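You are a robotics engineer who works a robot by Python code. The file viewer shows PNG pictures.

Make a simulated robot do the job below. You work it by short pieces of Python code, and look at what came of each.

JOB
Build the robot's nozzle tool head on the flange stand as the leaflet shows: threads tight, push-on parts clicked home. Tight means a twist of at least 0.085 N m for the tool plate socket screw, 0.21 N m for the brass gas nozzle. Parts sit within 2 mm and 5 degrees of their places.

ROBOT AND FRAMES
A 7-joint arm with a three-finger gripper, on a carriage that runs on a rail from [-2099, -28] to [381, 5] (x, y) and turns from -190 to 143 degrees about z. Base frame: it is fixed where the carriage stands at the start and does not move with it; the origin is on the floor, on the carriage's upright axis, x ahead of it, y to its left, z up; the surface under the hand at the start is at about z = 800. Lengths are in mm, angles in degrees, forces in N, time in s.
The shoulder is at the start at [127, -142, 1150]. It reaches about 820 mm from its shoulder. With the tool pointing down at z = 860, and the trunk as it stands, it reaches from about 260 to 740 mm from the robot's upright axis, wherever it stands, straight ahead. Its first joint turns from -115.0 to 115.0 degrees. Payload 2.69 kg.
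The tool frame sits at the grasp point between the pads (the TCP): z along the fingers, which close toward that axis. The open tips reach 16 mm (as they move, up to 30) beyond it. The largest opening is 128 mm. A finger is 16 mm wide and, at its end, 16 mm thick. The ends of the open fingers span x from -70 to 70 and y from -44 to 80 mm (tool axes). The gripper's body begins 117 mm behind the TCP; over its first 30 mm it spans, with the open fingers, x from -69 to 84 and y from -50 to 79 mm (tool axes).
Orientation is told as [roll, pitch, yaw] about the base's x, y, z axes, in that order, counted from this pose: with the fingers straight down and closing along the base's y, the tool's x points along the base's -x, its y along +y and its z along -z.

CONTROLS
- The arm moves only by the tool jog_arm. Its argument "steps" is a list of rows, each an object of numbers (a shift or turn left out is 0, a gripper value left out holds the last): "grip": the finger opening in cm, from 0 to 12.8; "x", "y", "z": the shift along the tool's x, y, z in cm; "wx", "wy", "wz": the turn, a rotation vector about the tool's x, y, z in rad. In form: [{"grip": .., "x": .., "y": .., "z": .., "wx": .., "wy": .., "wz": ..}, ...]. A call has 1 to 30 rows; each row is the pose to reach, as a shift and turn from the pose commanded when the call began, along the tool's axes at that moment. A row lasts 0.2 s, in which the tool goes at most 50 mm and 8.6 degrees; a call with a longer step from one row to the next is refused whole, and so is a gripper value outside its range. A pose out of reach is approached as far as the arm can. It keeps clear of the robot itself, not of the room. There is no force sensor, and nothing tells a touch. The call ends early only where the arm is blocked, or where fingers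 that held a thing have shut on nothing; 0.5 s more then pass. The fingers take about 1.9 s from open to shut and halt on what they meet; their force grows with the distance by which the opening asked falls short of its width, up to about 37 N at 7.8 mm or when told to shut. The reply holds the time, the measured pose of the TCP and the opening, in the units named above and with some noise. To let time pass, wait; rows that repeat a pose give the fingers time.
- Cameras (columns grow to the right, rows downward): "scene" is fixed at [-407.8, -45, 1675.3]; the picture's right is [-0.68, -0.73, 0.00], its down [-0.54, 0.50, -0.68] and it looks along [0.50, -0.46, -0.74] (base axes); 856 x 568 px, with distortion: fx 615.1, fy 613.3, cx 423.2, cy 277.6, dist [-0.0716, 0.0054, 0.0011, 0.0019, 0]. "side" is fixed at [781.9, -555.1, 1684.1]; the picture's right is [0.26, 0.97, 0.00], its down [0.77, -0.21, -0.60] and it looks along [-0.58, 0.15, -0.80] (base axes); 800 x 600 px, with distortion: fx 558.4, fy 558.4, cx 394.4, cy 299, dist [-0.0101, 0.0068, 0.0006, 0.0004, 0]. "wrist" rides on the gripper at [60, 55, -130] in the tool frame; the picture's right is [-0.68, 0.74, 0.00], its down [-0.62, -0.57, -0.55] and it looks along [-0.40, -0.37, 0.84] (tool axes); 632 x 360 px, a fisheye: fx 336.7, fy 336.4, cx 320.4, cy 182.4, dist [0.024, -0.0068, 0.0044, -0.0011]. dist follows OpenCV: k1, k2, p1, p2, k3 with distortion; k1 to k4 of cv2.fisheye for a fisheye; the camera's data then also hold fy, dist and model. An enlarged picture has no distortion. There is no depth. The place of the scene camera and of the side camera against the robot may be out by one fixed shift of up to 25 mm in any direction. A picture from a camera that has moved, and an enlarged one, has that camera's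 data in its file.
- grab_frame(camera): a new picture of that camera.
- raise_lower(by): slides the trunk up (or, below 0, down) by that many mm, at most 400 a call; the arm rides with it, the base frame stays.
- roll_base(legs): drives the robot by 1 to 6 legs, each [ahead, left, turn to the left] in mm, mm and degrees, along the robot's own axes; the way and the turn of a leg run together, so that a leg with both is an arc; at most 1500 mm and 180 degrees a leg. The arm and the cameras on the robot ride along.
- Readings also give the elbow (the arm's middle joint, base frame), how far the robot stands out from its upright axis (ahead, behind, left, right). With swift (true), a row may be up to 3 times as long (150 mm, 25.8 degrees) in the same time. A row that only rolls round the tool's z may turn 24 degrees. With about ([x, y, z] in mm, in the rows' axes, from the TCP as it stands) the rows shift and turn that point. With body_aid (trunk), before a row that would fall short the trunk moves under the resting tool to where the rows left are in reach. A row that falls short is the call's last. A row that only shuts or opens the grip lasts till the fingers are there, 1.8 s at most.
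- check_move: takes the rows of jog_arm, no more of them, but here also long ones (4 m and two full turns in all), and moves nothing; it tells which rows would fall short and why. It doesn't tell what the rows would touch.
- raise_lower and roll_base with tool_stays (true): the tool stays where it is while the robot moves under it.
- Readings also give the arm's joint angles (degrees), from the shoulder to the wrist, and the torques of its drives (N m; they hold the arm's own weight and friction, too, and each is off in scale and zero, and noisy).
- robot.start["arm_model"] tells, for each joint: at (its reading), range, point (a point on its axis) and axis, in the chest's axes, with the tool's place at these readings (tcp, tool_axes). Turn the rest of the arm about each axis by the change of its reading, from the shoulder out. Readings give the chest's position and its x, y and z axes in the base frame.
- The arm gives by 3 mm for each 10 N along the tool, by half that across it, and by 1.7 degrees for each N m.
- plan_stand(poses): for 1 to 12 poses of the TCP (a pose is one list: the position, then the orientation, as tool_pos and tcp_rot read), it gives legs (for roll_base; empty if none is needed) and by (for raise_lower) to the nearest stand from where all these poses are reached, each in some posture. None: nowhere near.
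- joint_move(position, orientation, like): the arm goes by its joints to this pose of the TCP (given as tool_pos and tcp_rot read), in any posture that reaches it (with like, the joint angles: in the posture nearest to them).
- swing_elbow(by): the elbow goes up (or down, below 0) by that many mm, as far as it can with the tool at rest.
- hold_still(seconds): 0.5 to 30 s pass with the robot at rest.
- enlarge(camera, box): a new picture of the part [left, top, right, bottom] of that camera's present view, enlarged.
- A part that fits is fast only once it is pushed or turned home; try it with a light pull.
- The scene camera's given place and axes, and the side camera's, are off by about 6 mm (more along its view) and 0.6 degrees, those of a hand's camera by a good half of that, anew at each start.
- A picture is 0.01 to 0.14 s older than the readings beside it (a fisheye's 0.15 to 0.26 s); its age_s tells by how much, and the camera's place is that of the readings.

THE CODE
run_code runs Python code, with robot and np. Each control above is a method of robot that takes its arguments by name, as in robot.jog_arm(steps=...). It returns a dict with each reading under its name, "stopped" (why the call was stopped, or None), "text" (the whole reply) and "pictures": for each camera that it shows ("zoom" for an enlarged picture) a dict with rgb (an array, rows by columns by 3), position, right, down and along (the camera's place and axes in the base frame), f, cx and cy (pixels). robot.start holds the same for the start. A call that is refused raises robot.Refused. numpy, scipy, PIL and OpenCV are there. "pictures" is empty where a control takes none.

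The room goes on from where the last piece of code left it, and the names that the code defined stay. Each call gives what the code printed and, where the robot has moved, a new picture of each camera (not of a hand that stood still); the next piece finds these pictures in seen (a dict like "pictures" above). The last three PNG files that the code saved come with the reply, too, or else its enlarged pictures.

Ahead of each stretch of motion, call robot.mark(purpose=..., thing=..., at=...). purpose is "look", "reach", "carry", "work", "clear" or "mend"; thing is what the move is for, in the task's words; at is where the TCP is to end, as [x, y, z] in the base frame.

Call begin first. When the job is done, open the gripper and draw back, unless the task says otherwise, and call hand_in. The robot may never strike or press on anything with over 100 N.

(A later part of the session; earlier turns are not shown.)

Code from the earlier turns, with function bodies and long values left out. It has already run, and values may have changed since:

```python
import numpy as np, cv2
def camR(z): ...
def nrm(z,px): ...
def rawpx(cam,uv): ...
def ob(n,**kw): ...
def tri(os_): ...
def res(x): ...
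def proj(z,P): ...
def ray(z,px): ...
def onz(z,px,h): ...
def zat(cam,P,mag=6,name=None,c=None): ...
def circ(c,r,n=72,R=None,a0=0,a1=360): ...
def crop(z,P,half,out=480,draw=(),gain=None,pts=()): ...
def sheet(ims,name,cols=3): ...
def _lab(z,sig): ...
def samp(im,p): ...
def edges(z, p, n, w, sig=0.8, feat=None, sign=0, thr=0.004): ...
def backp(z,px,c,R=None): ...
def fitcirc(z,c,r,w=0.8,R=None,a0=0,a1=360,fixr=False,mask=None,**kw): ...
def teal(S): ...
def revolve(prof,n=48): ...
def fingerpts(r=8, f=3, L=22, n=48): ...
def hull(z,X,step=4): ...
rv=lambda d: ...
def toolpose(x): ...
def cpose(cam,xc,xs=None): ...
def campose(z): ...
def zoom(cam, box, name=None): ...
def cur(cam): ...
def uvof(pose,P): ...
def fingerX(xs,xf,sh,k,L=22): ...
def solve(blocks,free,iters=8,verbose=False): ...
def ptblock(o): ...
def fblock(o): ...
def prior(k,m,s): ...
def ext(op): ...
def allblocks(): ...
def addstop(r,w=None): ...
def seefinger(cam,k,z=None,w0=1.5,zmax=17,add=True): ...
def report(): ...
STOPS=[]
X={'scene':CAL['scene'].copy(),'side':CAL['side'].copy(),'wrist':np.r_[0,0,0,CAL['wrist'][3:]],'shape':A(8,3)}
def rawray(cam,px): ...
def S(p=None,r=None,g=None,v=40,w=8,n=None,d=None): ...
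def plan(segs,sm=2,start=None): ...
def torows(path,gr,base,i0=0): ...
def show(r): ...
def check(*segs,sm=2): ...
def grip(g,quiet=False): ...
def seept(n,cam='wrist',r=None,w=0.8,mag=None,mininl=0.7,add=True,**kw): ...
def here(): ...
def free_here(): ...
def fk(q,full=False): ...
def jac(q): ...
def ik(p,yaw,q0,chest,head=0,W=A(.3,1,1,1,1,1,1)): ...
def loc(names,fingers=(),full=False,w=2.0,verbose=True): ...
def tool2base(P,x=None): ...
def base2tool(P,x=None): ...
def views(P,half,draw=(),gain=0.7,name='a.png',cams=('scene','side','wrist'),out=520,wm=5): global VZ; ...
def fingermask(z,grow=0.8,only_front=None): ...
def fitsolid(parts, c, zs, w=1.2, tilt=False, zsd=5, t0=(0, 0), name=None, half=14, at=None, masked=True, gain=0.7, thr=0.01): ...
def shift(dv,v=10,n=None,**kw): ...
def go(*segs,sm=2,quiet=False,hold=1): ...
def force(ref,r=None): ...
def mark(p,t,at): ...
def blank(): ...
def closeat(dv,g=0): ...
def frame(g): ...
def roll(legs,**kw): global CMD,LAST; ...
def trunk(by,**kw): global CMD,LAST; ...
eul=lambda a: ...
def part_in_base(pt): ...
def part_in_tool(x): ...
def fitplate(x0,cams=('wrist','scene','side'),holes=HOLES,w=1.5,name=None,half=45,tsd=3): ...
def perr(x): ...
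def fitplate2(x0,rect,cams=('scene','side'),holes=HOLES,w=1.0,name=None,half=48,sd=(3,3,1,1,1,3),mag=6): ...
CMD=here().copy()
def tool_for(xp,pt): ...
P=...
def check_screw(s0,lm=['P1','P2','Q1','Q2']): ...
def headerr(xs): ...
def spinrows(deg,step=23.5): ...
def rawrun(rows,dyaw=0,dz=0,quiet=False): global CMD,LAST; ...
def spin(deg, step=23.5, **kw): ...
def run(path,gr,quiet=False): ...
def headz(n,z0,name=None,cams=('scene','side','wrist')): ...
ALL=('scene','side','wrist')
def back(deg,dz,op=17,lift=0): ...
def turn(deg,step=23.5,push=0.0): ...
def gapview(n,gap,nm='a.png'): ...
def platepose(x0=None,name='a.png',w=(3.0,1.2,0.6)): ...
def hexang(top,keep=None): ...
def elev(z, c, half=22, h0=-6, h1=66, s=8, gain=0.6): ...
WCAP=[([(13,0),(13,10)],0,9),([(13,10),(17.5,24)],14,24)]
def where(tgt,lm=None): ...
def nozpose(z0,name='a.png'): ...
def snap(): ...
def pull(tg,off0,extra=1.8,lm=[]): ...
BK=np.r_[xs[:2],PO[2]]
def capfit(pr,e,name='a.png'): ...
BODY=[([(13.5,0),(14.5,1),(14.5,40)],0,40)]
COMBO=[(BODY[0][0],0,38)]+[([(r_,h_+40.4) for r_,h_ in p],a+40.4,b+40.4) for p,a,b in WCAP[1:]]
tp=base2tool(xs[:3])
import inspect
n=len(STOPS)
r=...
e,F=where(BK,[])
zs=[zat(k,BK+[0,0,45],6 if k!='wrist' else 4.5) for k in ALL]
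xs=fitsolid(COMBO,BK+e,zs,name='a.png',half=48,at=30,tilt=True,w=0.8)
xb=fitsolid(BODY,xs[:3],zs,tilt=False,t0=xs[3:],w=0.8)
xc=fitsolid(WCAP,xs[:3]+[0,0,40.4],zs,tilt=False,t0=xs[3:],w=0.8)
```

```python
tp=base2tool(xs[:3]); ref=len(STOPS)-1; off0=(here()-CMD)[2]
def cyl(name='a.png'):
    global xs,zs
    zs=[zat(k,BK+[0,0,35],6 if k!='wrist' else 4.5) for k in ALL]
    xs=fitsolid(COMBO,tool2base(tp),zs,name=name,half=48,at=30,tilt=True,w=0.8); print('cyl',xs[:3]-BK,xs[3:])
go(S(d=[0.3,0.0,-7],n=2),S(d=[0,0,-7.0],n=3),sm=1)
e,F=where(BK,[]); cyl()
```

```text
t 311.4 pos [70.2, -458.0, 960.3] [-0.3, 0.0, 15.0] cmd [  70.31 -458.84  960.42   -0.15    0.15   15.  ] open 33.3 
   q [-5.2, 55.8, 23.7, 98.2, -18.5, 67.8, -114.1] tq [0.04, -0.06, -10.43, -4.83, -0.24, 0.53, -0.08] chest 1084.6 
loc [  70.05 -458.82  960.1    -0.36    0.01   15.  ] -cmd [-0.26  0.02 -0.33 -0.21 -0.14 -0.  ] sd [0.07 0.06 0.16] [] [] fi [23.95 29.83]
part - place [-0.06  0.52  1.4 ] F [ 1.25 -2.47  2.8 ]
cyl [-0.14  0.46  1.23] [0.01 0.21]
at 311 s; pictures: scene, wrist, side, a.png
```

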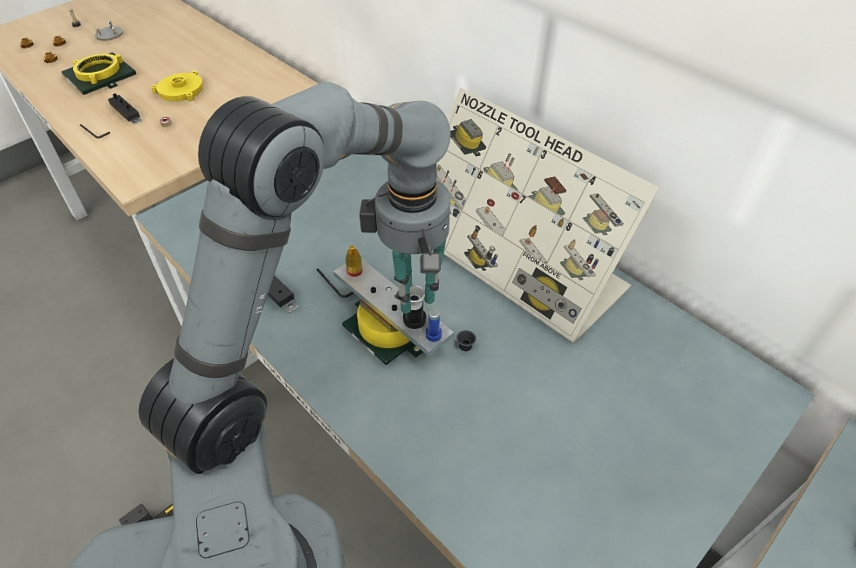

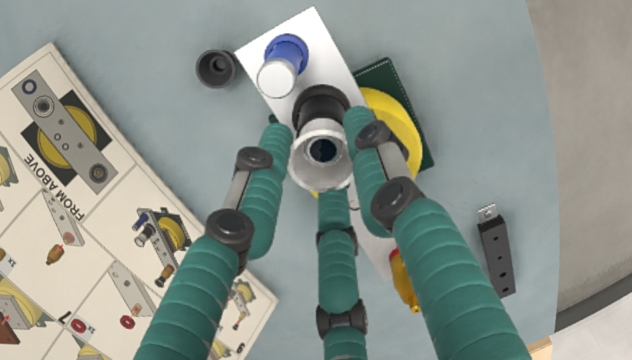

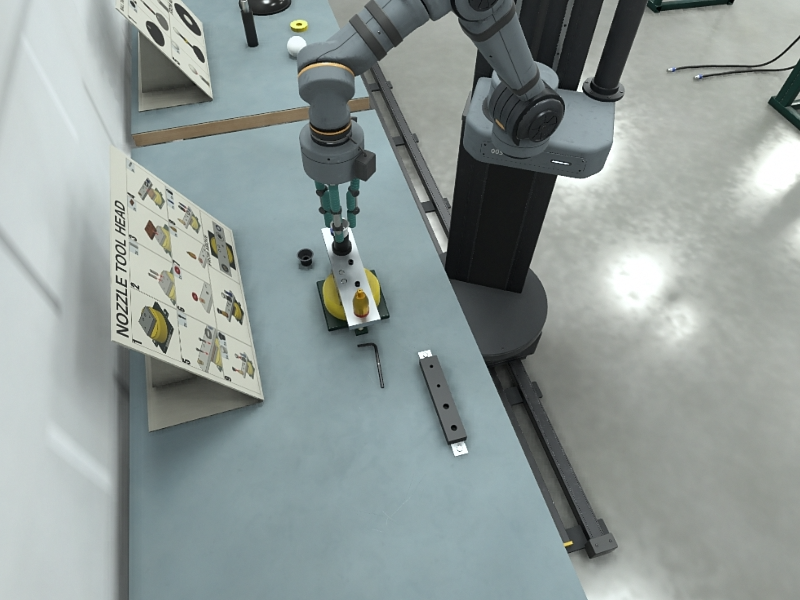

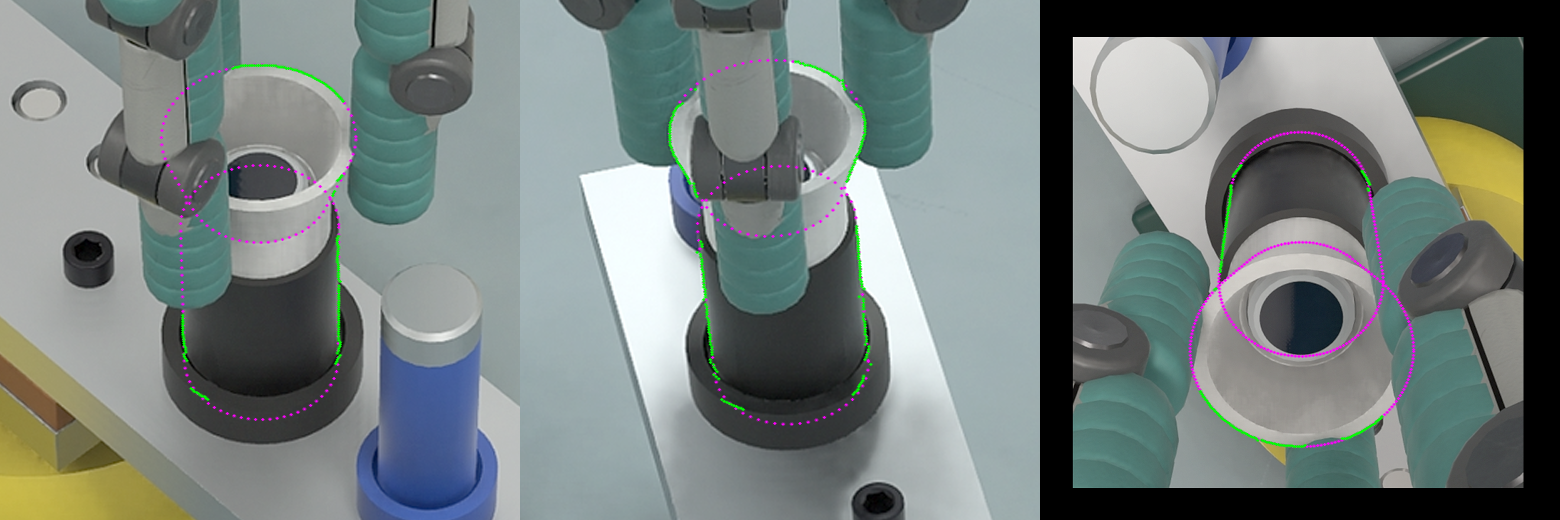

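```python
mark('work','black cylinder with white cap',CMD[:3]+[0,-0.1,-1.2])
go(S(d=[0,-0.1,-5.7],n=5),sm=1,hold=2)
e,F=where(BK,[]); cyl()
```

```text
t 313.1 pos [68.9, -458.7, 959.4] [-0.4, 0.0, 15.1] cmd [  70.31 -458.94  954.72   -0.15    0.15   15.  ] open 32.8 
   q [-5.2, 55.7, 24.0, 98.0, -18.5, 67.5, -114.0] tq [-0.04, 0.02, -6.16, -2.02, -0.03, 0.17, -0.01] chest 1084.3 
loc [  69.97 -459.16  959.11   -0.4     0.03   15.11] -cmd [-0.34 -0.22  4.39 -0.25 -0.12  0.11] sd [0.07 0.06 0.16] [] [] fi [23.91 29.84]
part - place [-0.16  0.12  0.41] F [ 0.29 -0.89 16.16]
cyl [-0.09  0.03  0.16] [-0.1   0.07]
at 313 s; pictures: scene, wrist, side, a.png
```

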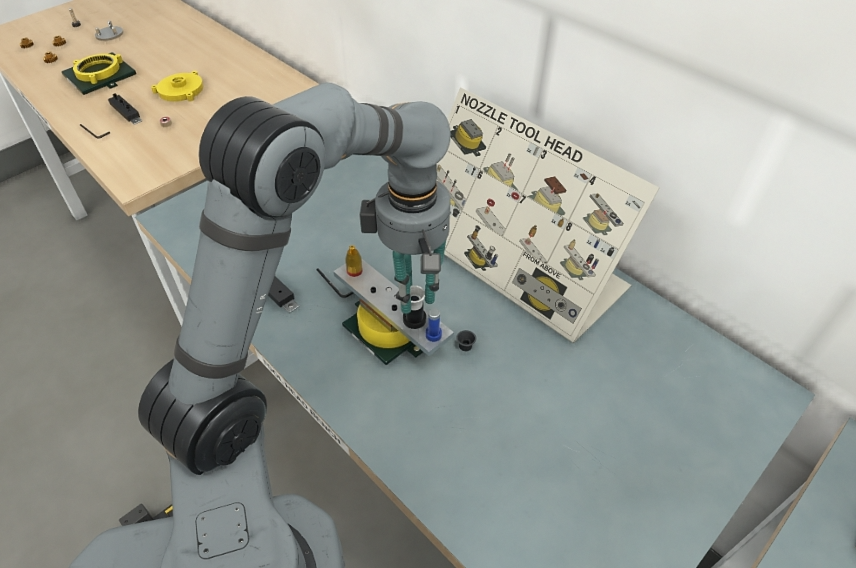

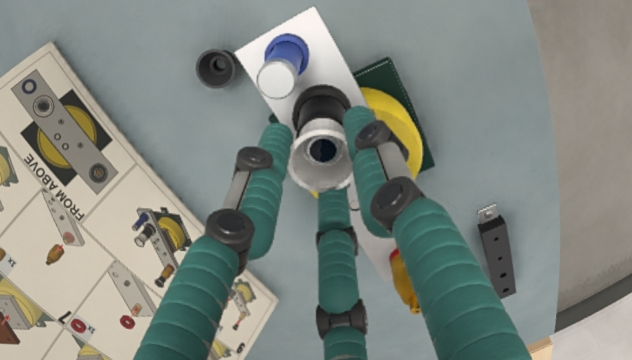

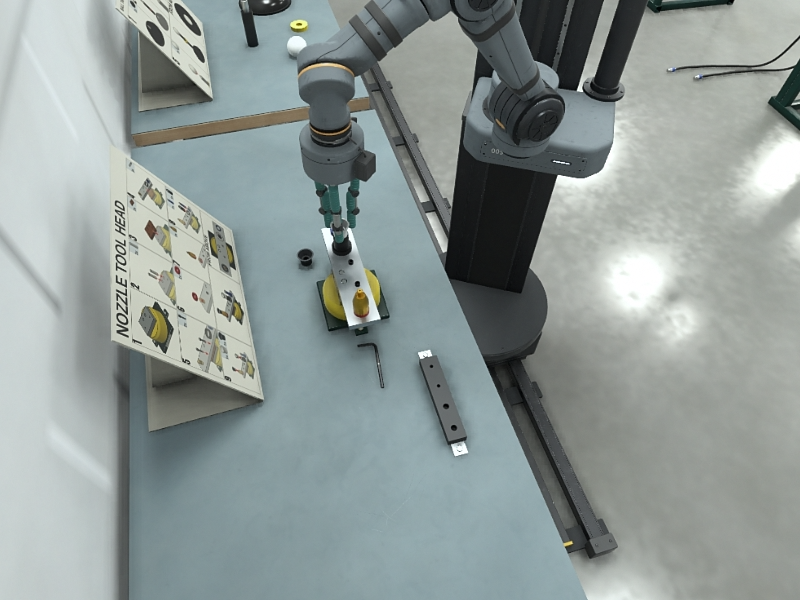

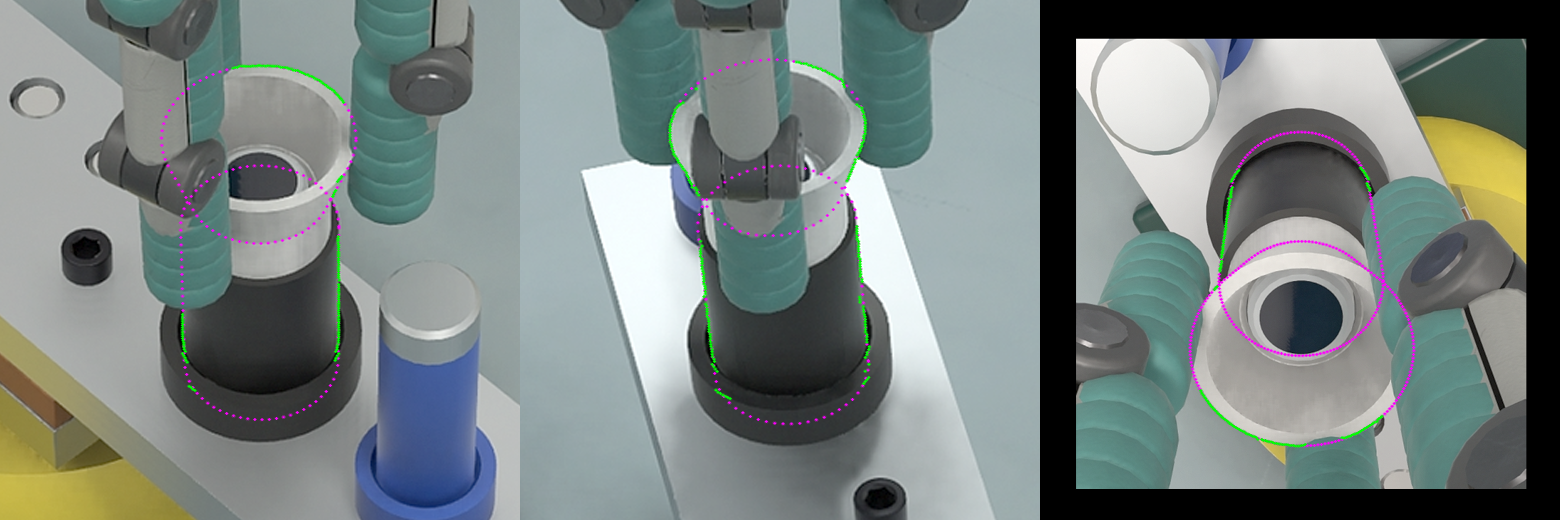

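```python
tp=base2tool(xs[:3])
go(S(d=[0,0,5.3],n=4),sm=1)
e,F=where(BK,[]); cyl()
```

```text
t 314.4 pos [69.0, -458.9, 959.5] [-0.2, 0.0, 15.1] cmd [  70.31 -458.94  960.02   -0.15    0.15   15.  ] open 32.8 
   q [-4.9, 55.4, 24.0, 97.9, -18.7, 68.0, -114.1] tq [-0.27, 0.13, -11.47, -5.94, 0.3, -0.5, -0.02] chest 1084.2 
loc [  70.04 -459.4   959.24   -0.19    0.03   15.11] -cmd [-0.27 -0.45 -0.78 -0.04 -0.12  0.11] sd [0.07 0.06 0.16] [] [] fi [23.9  29.88]
part - place [-0.09  0.08  0.29] F [-1.42  1.97  3.07]
cyl [0.03 0.04 0.23] [0.09 0.03]
at 314 s; pictures: scene, wrist, side, a.png
```

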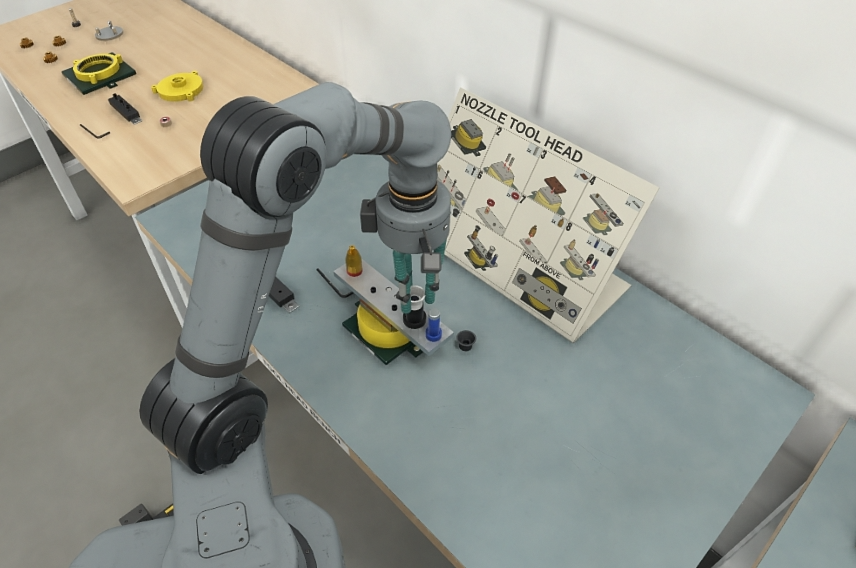

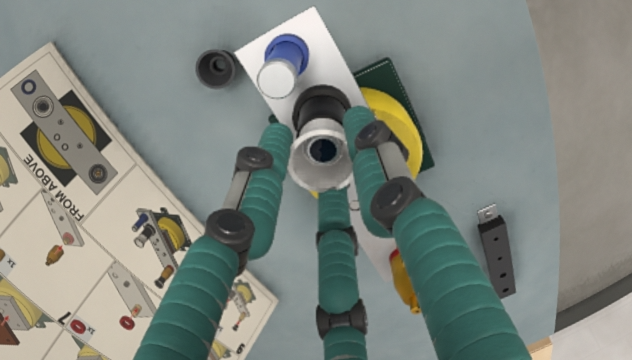

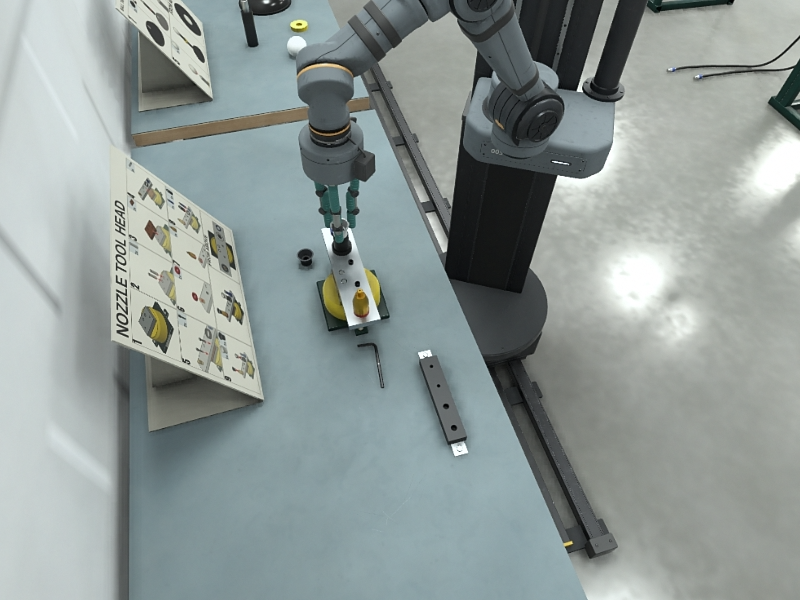

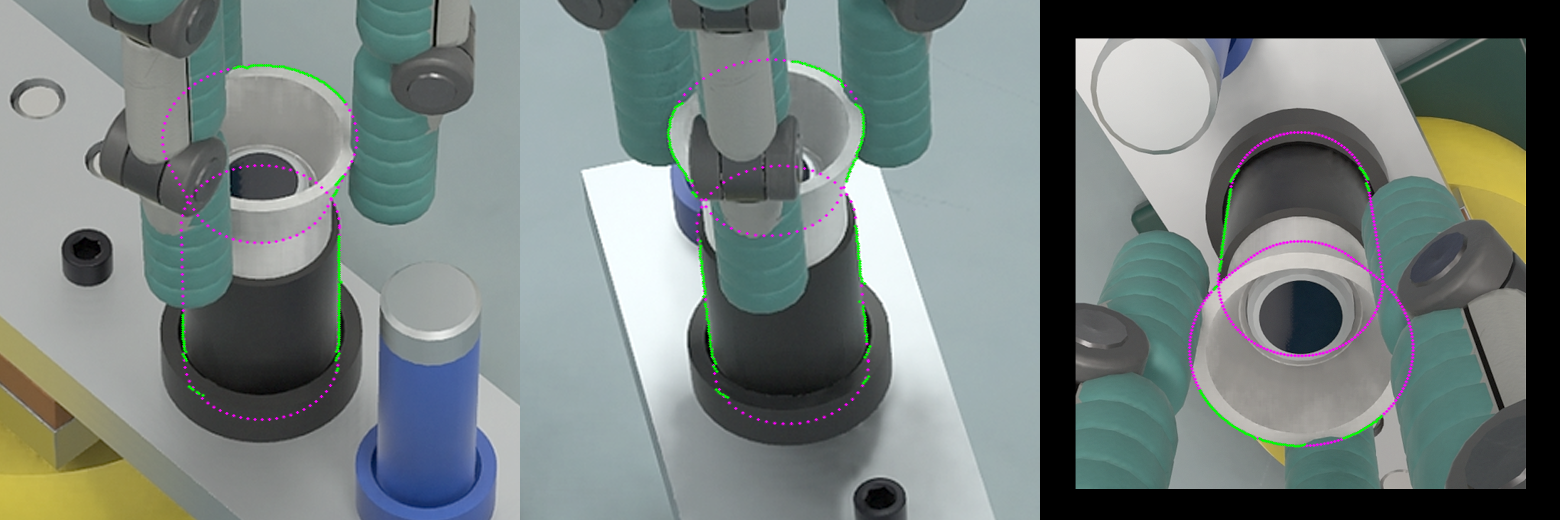

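```python
go(S(d=[0,0.1,2.0],n=3),sm=1)
e,F=where(BK,[]); cyl()
```

```text
t 315.5 pos [69.7, -459.9, 961.3] [-0.2, 0.2, 15.0] cmd [  70.31 -458.84  962.02   -0.15    0.15   15.  ] open 32.8 
   q [-5.0, 55.3, 23.8, 97.9, -18.9, 68.2, -113.9] tq [-0.26, -0.46, -11.38, -5.53, 0.38, 0.34, -0.15] chest 1084.3 
loc [  70.52 -459.02  960.61   -0.22    0.19   15.05] -cmd [ 0.21 -0.18 -1.41 -0.07  0.04  0.05] sd [0.07 0.06 0.16] [] [] fi [23.92 29.86]
part - place [0.2  0.35 1.67] F [-1.19 -1.33  1.23]
cyl [0.3  0.33 1.68] [0.02 0.2 ]
at 316 s; pictures: scene, wrist, side, a.png
```

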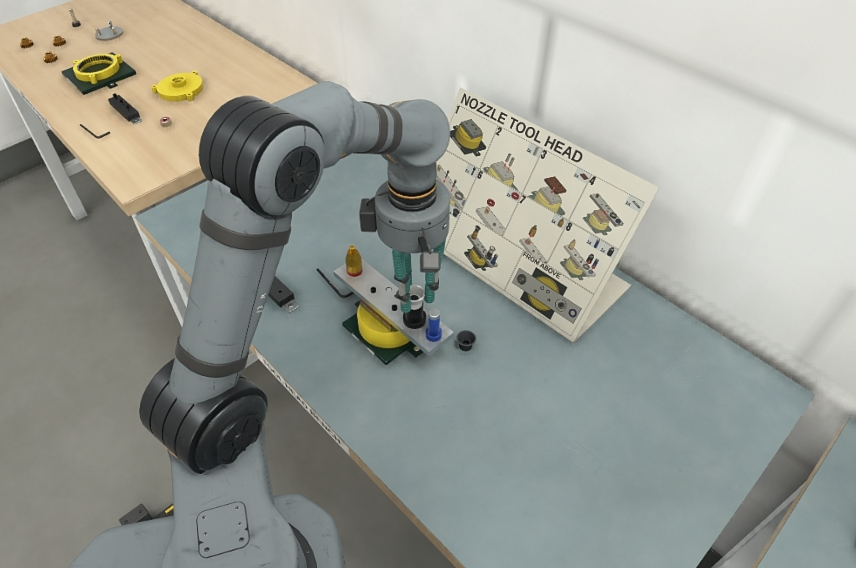

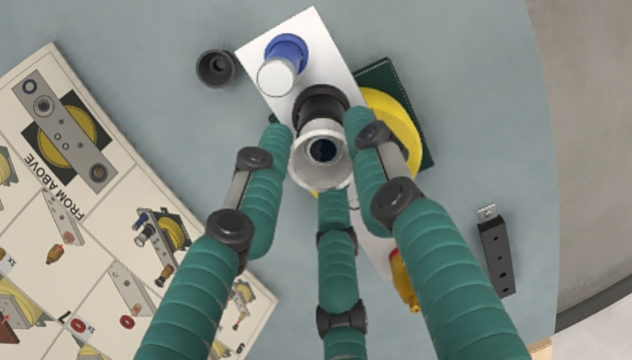

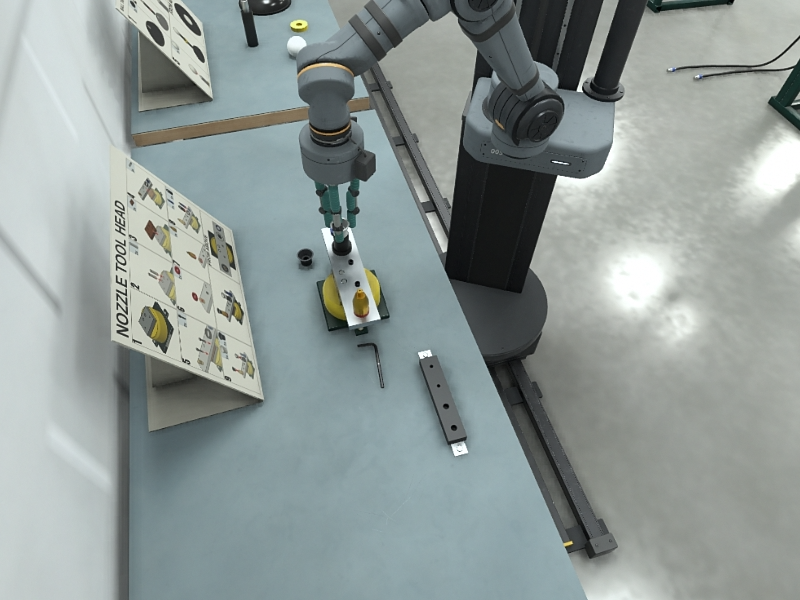

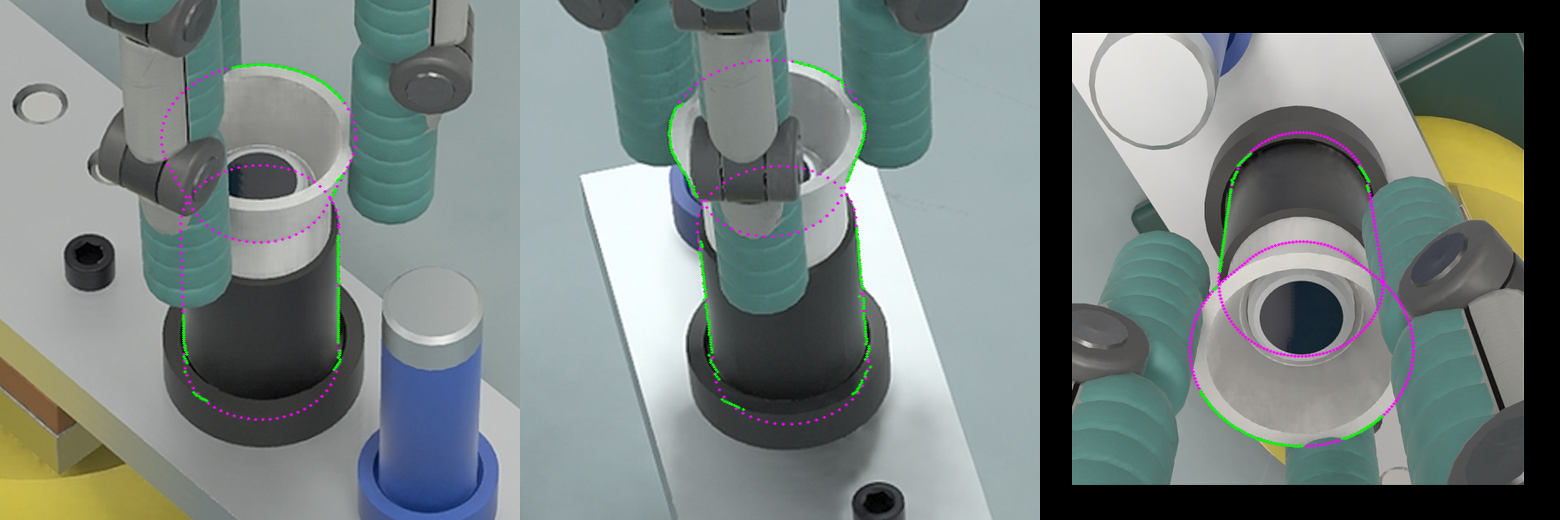

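```python
n=len(STOPS)
for i in range(120,n):
    s=STOPS[i]; r=s['r']; c=s['cmd']; h=X['st%d'%i]
    print(i,'h',np.round(h,2),'h-c',np.round(h-c,2),'op',r['opening'],'tq',np.array(r['joint torques']))
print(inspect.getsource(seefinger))
P=tool2base(np.array([0,0,-10.]))
zs=[zat(k,P,4 if k!='wrist' else 1.5) for k in ALL]
sheet([crop(z,P,75,out=760,gain=0.7) for z in zs[:2]],'a.png',2)
```

```text
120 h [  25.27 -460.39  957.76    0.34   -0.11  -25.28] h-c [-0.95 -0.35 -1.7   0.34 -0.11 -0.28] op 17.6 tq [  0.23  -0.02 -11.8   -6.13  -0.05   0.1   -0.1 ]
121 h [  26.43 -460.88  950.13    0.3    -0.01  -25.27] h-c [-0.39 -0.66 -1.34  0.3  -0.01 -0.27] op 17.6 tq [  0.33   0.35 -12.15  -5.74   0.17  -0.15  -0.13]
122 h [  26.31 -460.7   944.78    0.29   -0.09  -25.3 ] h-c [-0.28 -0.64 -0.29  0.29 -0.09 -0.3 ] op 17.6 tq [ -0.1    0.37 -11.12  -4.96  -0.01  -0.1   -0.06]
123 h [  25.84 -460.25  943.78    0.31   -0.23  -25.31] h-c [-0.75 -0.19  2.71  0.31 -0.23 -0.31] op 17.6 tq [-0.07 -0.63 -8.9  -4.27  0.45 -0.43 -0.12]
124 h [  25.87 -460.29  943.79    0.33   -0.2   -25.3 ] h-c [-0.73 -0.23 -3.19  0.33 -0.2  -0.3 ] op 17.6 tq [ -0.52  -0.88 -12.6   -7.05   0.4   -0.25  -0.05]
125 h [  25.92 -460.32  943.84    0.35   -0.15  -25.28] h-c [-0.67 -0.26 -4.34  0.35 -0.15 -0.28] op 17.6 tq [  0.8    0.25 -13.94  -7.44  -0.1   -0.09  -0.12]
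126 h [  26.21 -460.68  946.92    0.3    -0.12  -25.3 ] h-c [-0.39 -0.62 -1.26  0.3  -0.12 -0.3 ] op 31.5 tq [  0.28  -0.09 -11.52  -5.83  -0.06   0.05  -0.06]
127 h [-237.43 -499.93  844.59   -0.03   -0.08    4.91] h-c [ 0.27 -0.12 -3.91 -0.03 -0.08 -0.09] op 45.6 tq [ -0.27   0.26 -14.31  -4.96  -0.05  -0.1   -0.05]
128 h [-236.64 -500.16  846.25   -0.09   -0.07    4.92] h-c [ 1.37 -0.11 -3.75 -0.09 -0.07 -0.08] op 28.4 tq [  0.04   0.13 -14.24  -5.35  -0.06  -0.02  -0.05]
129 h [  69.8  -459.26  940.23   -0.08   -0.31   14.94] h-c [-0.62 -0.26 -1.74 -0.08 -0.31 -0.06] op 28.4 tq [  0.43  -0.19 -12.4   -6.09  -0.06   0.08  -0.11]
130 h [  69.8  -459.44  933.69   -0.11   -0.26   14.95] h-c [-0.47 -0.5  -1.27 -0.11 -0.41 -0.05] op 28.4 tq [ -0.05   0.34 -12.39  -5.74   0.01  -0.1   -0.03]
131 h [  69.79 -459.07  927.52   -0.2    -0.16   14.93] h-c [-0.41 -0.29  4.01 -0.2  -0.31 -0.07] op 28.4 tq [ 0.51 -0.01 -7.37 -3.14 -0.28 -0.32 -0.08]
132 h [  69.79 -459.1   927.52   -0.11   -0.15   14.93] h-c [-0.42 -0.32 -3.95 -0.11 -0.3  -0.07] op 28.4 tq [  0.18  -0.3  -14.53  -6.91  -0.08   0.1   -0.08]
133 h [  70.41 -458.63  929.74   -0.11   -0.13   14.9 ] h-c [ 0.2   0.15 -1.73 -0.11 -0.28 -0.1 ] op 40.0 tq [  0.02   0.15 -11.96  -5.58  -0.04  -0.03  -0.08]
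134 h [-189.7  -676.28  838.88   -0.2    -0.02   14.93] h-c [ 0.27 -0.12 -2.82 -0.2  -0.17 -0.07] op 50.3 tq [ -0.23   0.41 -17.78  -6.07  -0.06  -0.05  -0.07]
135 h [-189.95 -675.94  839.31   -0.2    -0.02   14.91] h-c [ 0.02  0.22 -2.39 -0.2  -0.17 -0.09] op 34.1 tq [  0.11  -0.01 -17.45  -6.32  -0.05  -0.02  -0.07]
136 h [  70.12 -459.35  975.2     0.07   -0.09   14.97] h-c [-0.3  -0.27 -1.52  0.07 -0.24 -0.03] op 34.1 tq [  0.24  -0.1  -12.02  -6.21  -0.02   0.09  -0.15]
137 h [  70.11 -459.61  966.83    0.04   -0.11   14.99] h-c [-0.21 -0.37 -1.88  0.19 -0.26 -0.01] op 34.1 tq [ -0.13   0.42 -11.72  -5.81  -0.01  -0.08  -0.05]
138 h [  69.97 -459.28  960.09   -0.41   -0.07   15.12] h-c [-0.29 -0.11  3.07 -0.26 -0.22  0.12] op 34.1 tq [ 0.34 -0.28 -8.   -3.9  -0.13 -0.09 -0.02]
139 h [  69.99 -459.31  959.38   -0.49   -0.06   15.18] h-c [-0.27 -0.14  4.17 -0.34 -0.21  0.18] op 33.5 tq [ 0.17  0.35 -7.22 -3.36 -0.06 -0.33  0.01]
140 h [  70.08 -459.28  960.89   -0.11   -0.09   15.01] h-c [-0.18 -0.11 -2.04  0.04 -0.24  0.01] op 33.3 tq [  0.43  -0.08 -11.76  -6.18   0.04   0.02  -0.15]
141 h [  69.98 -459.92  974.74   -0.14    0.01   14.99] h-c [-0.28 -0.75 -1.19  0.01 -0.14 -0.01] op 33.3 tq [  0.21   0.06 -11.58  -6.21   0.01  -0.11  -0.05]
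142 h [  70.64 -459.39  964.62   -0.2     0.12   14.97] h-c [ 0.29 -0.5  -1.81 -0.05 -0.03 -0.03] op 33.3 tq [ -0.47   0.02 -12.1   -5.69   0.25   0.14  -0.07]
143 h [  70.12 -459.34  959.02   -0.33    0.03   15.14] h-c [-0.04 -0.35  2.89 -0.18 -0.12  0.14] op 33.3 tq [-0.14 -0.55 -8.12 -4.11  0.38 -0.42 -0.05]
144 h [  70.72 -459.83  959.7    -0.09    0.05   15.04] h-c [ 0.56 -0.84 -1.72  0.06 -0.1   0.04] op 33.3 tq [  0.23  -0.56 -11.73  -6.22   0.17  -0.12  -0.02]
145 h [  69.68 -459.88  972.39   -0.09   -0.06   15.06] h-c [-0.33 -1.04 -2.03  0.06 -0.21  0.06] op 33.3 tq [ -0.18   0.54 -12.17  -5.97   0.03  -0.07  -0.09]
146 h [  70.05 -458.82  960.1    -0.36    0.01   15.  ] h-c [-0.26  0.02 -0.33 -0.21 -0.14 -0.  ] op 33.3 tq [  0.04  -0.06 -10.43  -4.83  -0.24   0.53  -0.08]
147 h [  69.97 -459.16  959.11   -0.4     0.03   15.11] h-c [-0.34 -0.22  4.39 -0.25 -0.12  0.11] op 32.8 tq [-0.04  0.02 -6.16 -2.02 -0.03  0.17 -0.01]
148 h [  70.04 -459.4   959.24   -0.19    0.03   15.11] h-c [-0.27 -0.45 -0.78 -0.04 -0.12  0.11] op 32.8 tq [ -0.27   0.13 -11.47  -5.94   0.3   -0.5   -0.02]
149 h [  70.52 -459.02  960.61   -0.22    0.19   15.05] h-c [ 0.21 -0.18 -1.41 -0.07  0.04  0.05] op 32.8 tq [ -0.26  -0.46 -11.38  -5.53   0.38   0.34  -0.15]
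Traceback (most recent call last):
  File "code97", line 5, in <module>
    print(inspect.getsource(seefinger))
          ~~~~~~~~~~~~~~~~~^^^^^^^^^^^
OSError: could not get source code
at 316 s; pictures: none, as the robot has not moved
```

```python
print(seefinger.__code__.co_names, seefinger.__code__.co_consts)
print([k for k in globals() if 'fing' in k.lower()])
P=tool2base(np.array([0,0,-10.]))
zs=[zat(k,P,4) for k in ('scene','side')]
sheet([crop(z,P,75,out=760,gain=0.7) for z in zs[:2]],'a.png',2)
```

```text
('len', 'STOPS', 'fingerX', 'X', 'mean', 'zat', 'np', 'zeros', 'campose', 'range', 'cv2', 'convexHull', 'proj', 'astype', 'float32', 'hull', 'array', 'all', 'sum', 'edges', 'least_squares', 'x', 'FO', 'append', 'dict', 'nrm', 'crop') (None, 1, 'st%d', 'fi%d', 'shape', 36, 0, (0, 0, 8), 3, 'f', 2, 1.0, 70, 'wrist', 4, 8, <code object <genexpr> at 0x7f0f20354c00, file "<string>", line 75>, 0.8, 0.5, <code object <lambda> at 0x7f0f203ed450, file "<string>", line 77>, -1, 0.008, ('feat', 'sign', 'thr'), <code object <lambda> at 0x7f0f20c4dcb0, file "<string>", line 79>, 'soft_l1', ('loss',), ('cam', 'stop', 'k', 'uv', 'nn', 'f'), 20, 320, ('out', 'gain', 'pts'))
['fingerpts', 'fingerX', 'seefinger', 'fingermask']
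at 316 s; pictures: a.png
```

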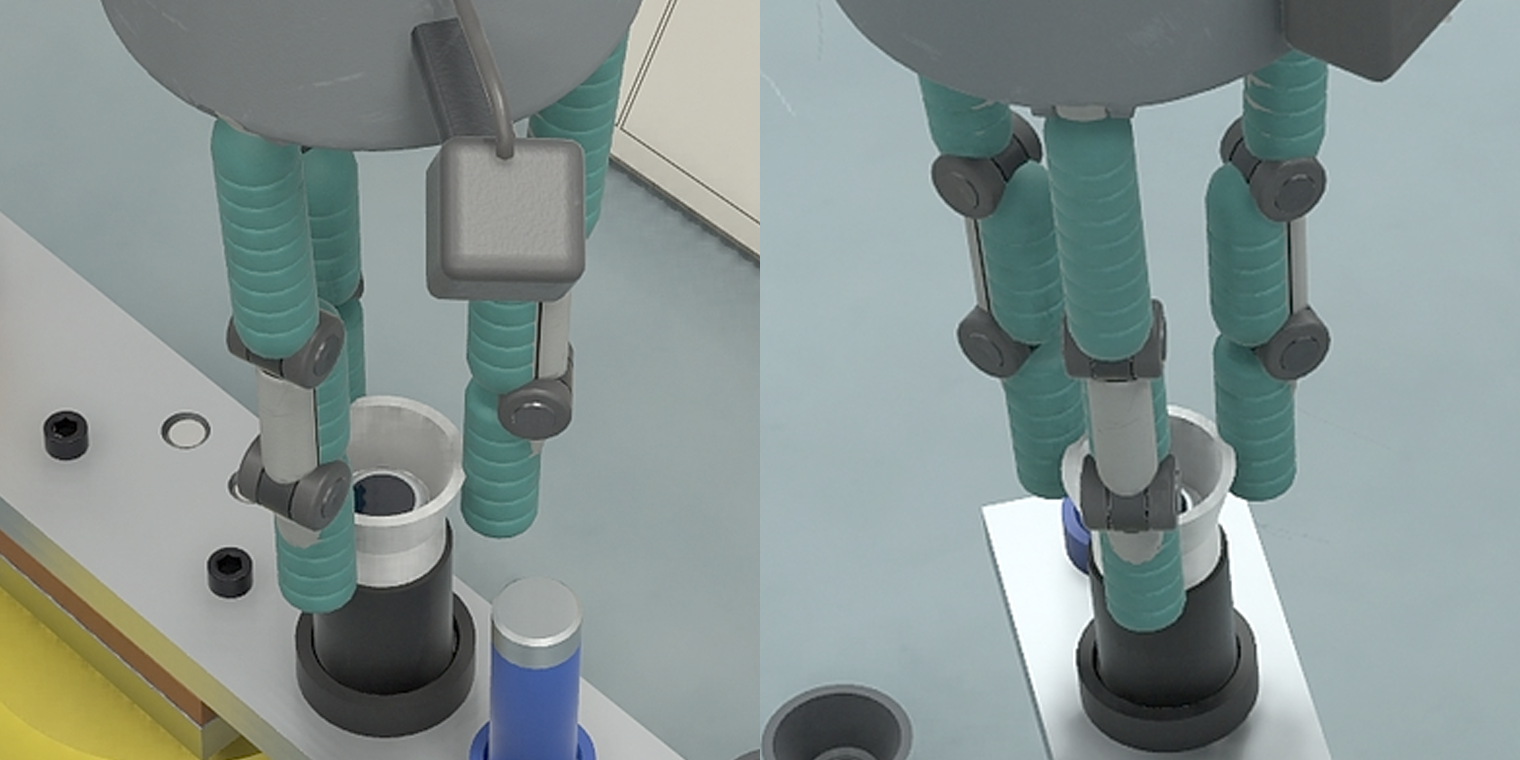

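```python
mark('mend','black cylinder with white cap',[70.15,-458.85,925])
go(S(d=[0,0,-0.5],g=42,n=1),S(d=[0,0,0],n=2),S(d=[-0.15,0,-34.6],n=4),sm=1)
loc([],fingers=ALL); print('TCP-BK',here()[:3]-BK)
zs=[zat(k,BK+[0,0,35],6 if k!='wrist' else 3.5) for k in ALL]
xs=fitsolid(COMBO,BK+[0.2,0.2,0.7],zs,name='a.png',half=48,at=30,tilt=True,w=1.0); print('cyl',xs[:3]-BK,xs[3:])
```

```text
t 317.9 pos [70.3, -459.5, 926.2] [-0.2, 0.2, 15.0] cmd [  70.16 -458.84  926.92   -0.15    0.15   15.  ] open 41.5 
   q [-9.0, 60.4, 28.5, 99.1, -16.6, 61.1, -112.7] tq [-0.04, 0.15, -12.07, -5.67, 0.02, -0.1, -0.05] chest 1083.7 
loc [  69.79 -459.05  925.23   -0.26    0.17   15.01] -cmd [-0.36 -0.21 -1.69 -0.11  0.02  0.01] sd [0.09 0.06 0.2 ] [] [] fi [28.93 30.07]
TCP-BK [-0.22  0.34 44.66]
cyl [0.26 0.28 1.44] [-0.09 -0.06]
at 318 s; pictures: scene, wrist, side, a.png
```

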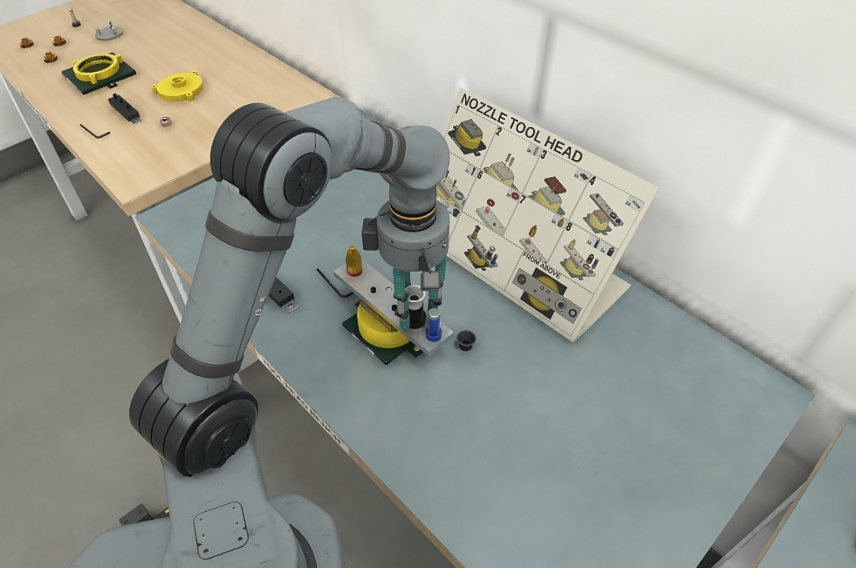

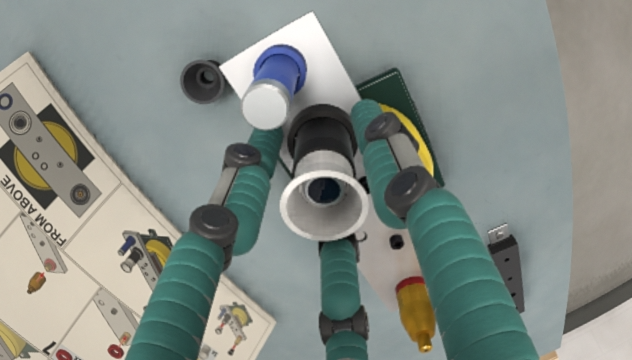

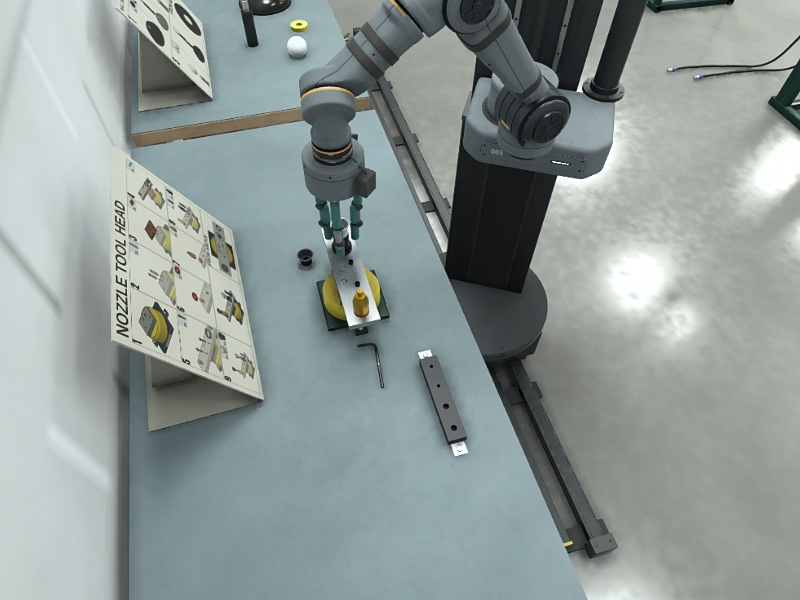

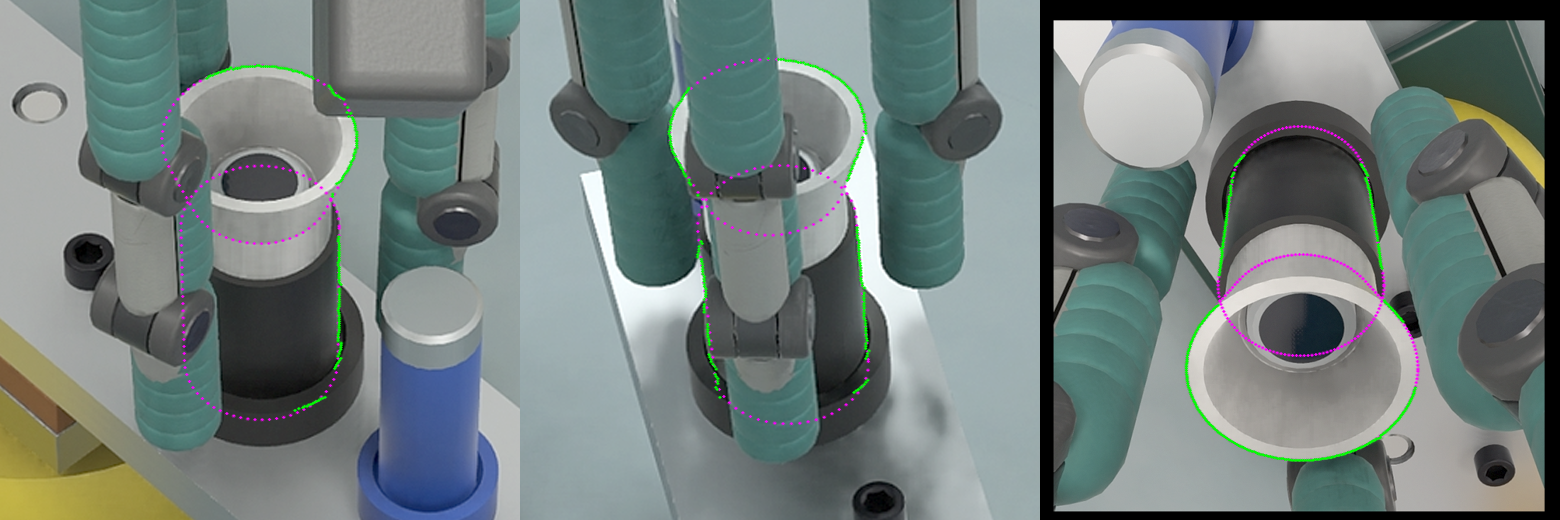

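```python
closeat([0.15,0.15,0],26)
loc([],fingers=ALL); print('TCP-BK',here()[:3]-BK)
def cyl(name='a.png',c=None):
    global xs,zs
    c=tool2base(tp) if c is None else c
    zs=[zat(k,c+[0,0,35],6 if k!='wrist' else 3.5) for k in ALL]
    xs=fitsolid(COMBO,c,zs,name=name,half=48,at=30,tilt=True,w=0.9); print('cyl',xs[:3]-BK,xs[3:])
cyl(c=xs[:3])
```

```text
t 319.1 pos [70.6, -459.4, 926.1] [-0.3, 0.3, 15.0] cmd [  70.31 -458.69  926.92   -0.15    0.15   15.  ] open 31.1 
   q [-9.2, 60.4, 28.4, 99.2, -16.7, 60.9, -112.5] tq [-0.44, -0.51, -12.37, -5.34, 0.3, 0.41, -0.1] chest 1083.7 
loc [  70.09 -458.94  925.1    -0.36    0.28   15.02] -cmd [-0.22 -0.24 -1.82 -0.21  0.13  0.02] sd [0.09 0.06 0.17] [] [] fi [22.44 29.87]
TCP-BK [ 0.07  0.45 44.54]
cyl [0.21 0.31 1.43] [-0.17  0.09]
at 319 s; pictures: scene, wrist, side, a.png
```

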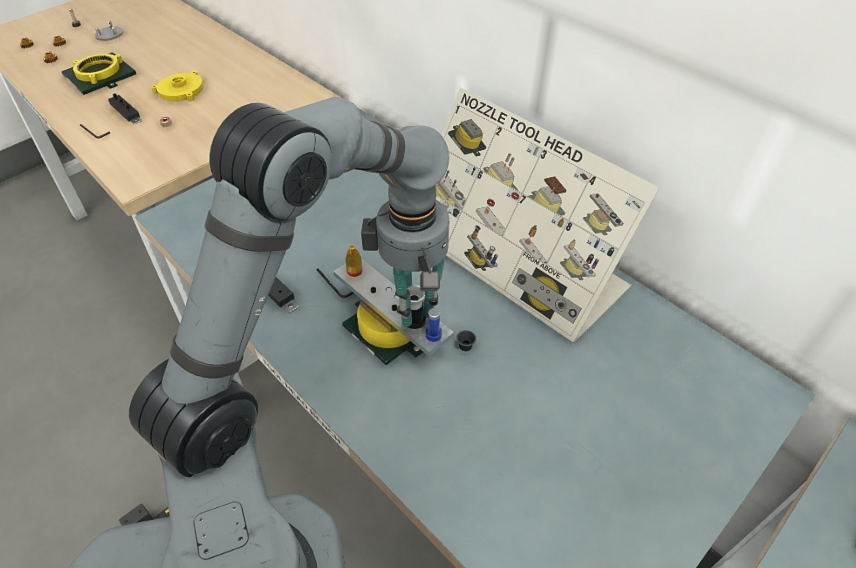

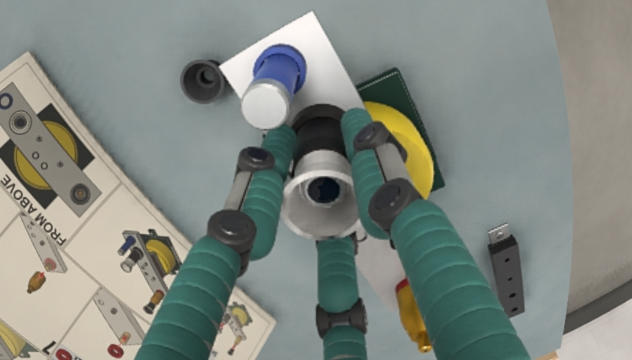

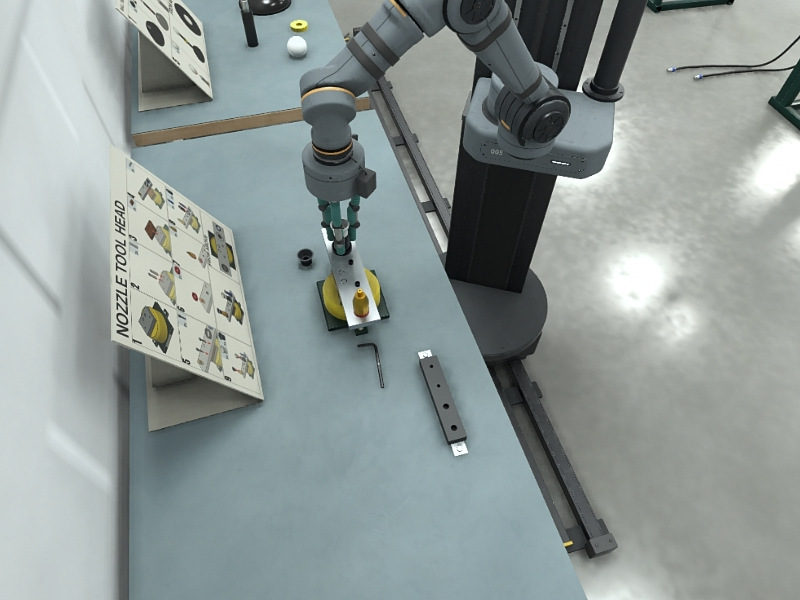

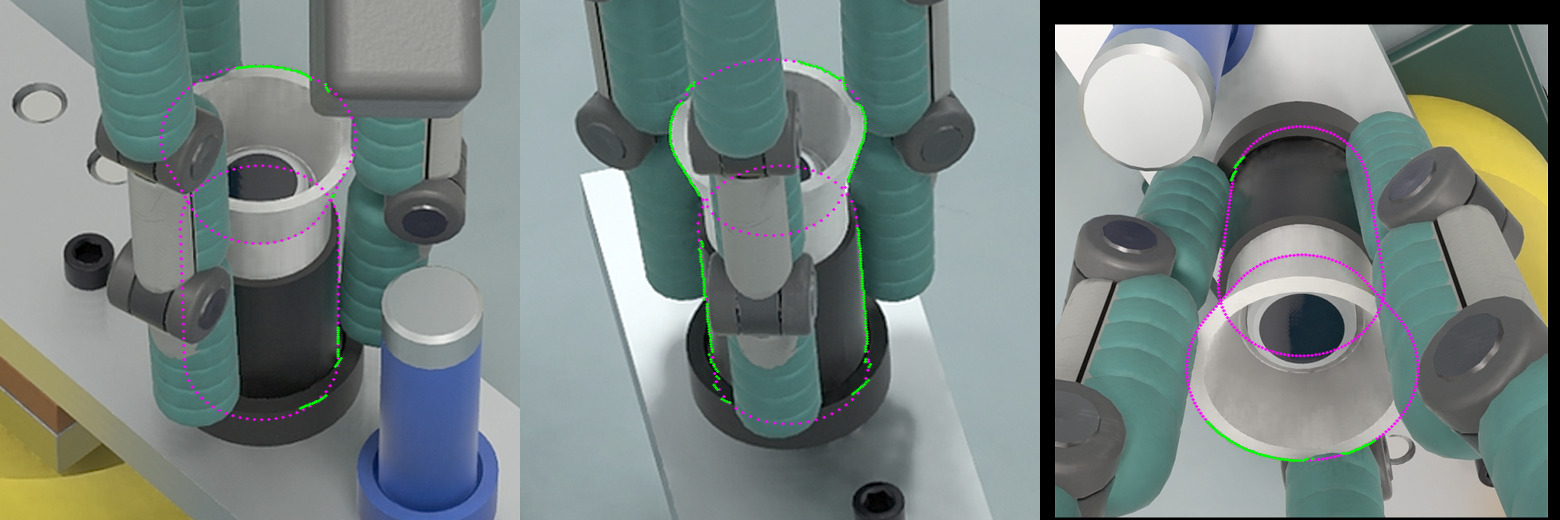

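```python
tp=base2tool(xs[:3])
go(S(d=[-0.15,-0.25,17],n=3),sm=1)
ref=len(STOPS)-1
e,F=where(BK,[]); cyl(); print(tp,base2tool(xs[:3]))
for j in range(2): cyl(None)
```

```text
t 320.4 pos [68.8, -458.3, 941.9] [-0.2, 0.2, 15.1] cmd [  70.16 -458.94  943.92   -0.15    0.15   15.  ] open 31.1 
   q [-8.0, 59.2, 26.4, 98.0, -17.8, 64.9, -113.8] tq [0.31, 0.33, -12.44, -5.76, -0.03, -0.02, -0.12] chest 1083.7 
loc [  69.44 -458.83  942.29   -0.22    0.19   15.08] -cmd [-0.71  0.11 -1.63 -0.07  0.04  0.08] sd [0.08 0.06 0.18] [] [] fi [22.39 29.7 ]
part - place [-0.4   0.53 18.61] F [0. 0. 0.]
cyl [-0.37  0.53 18.69] [ 0.06 -0.13]
[-0.3  0.1 43.1] [-0.33  0.09 43.03]
cyl [-0.37  0.47 18.7 ] [-0.04 -0.1 ]
cyl [-0.38  0.47 18.69] [-0.04 -0.09]
at 320 s; pictures: scene, wrist, side, a.png
```

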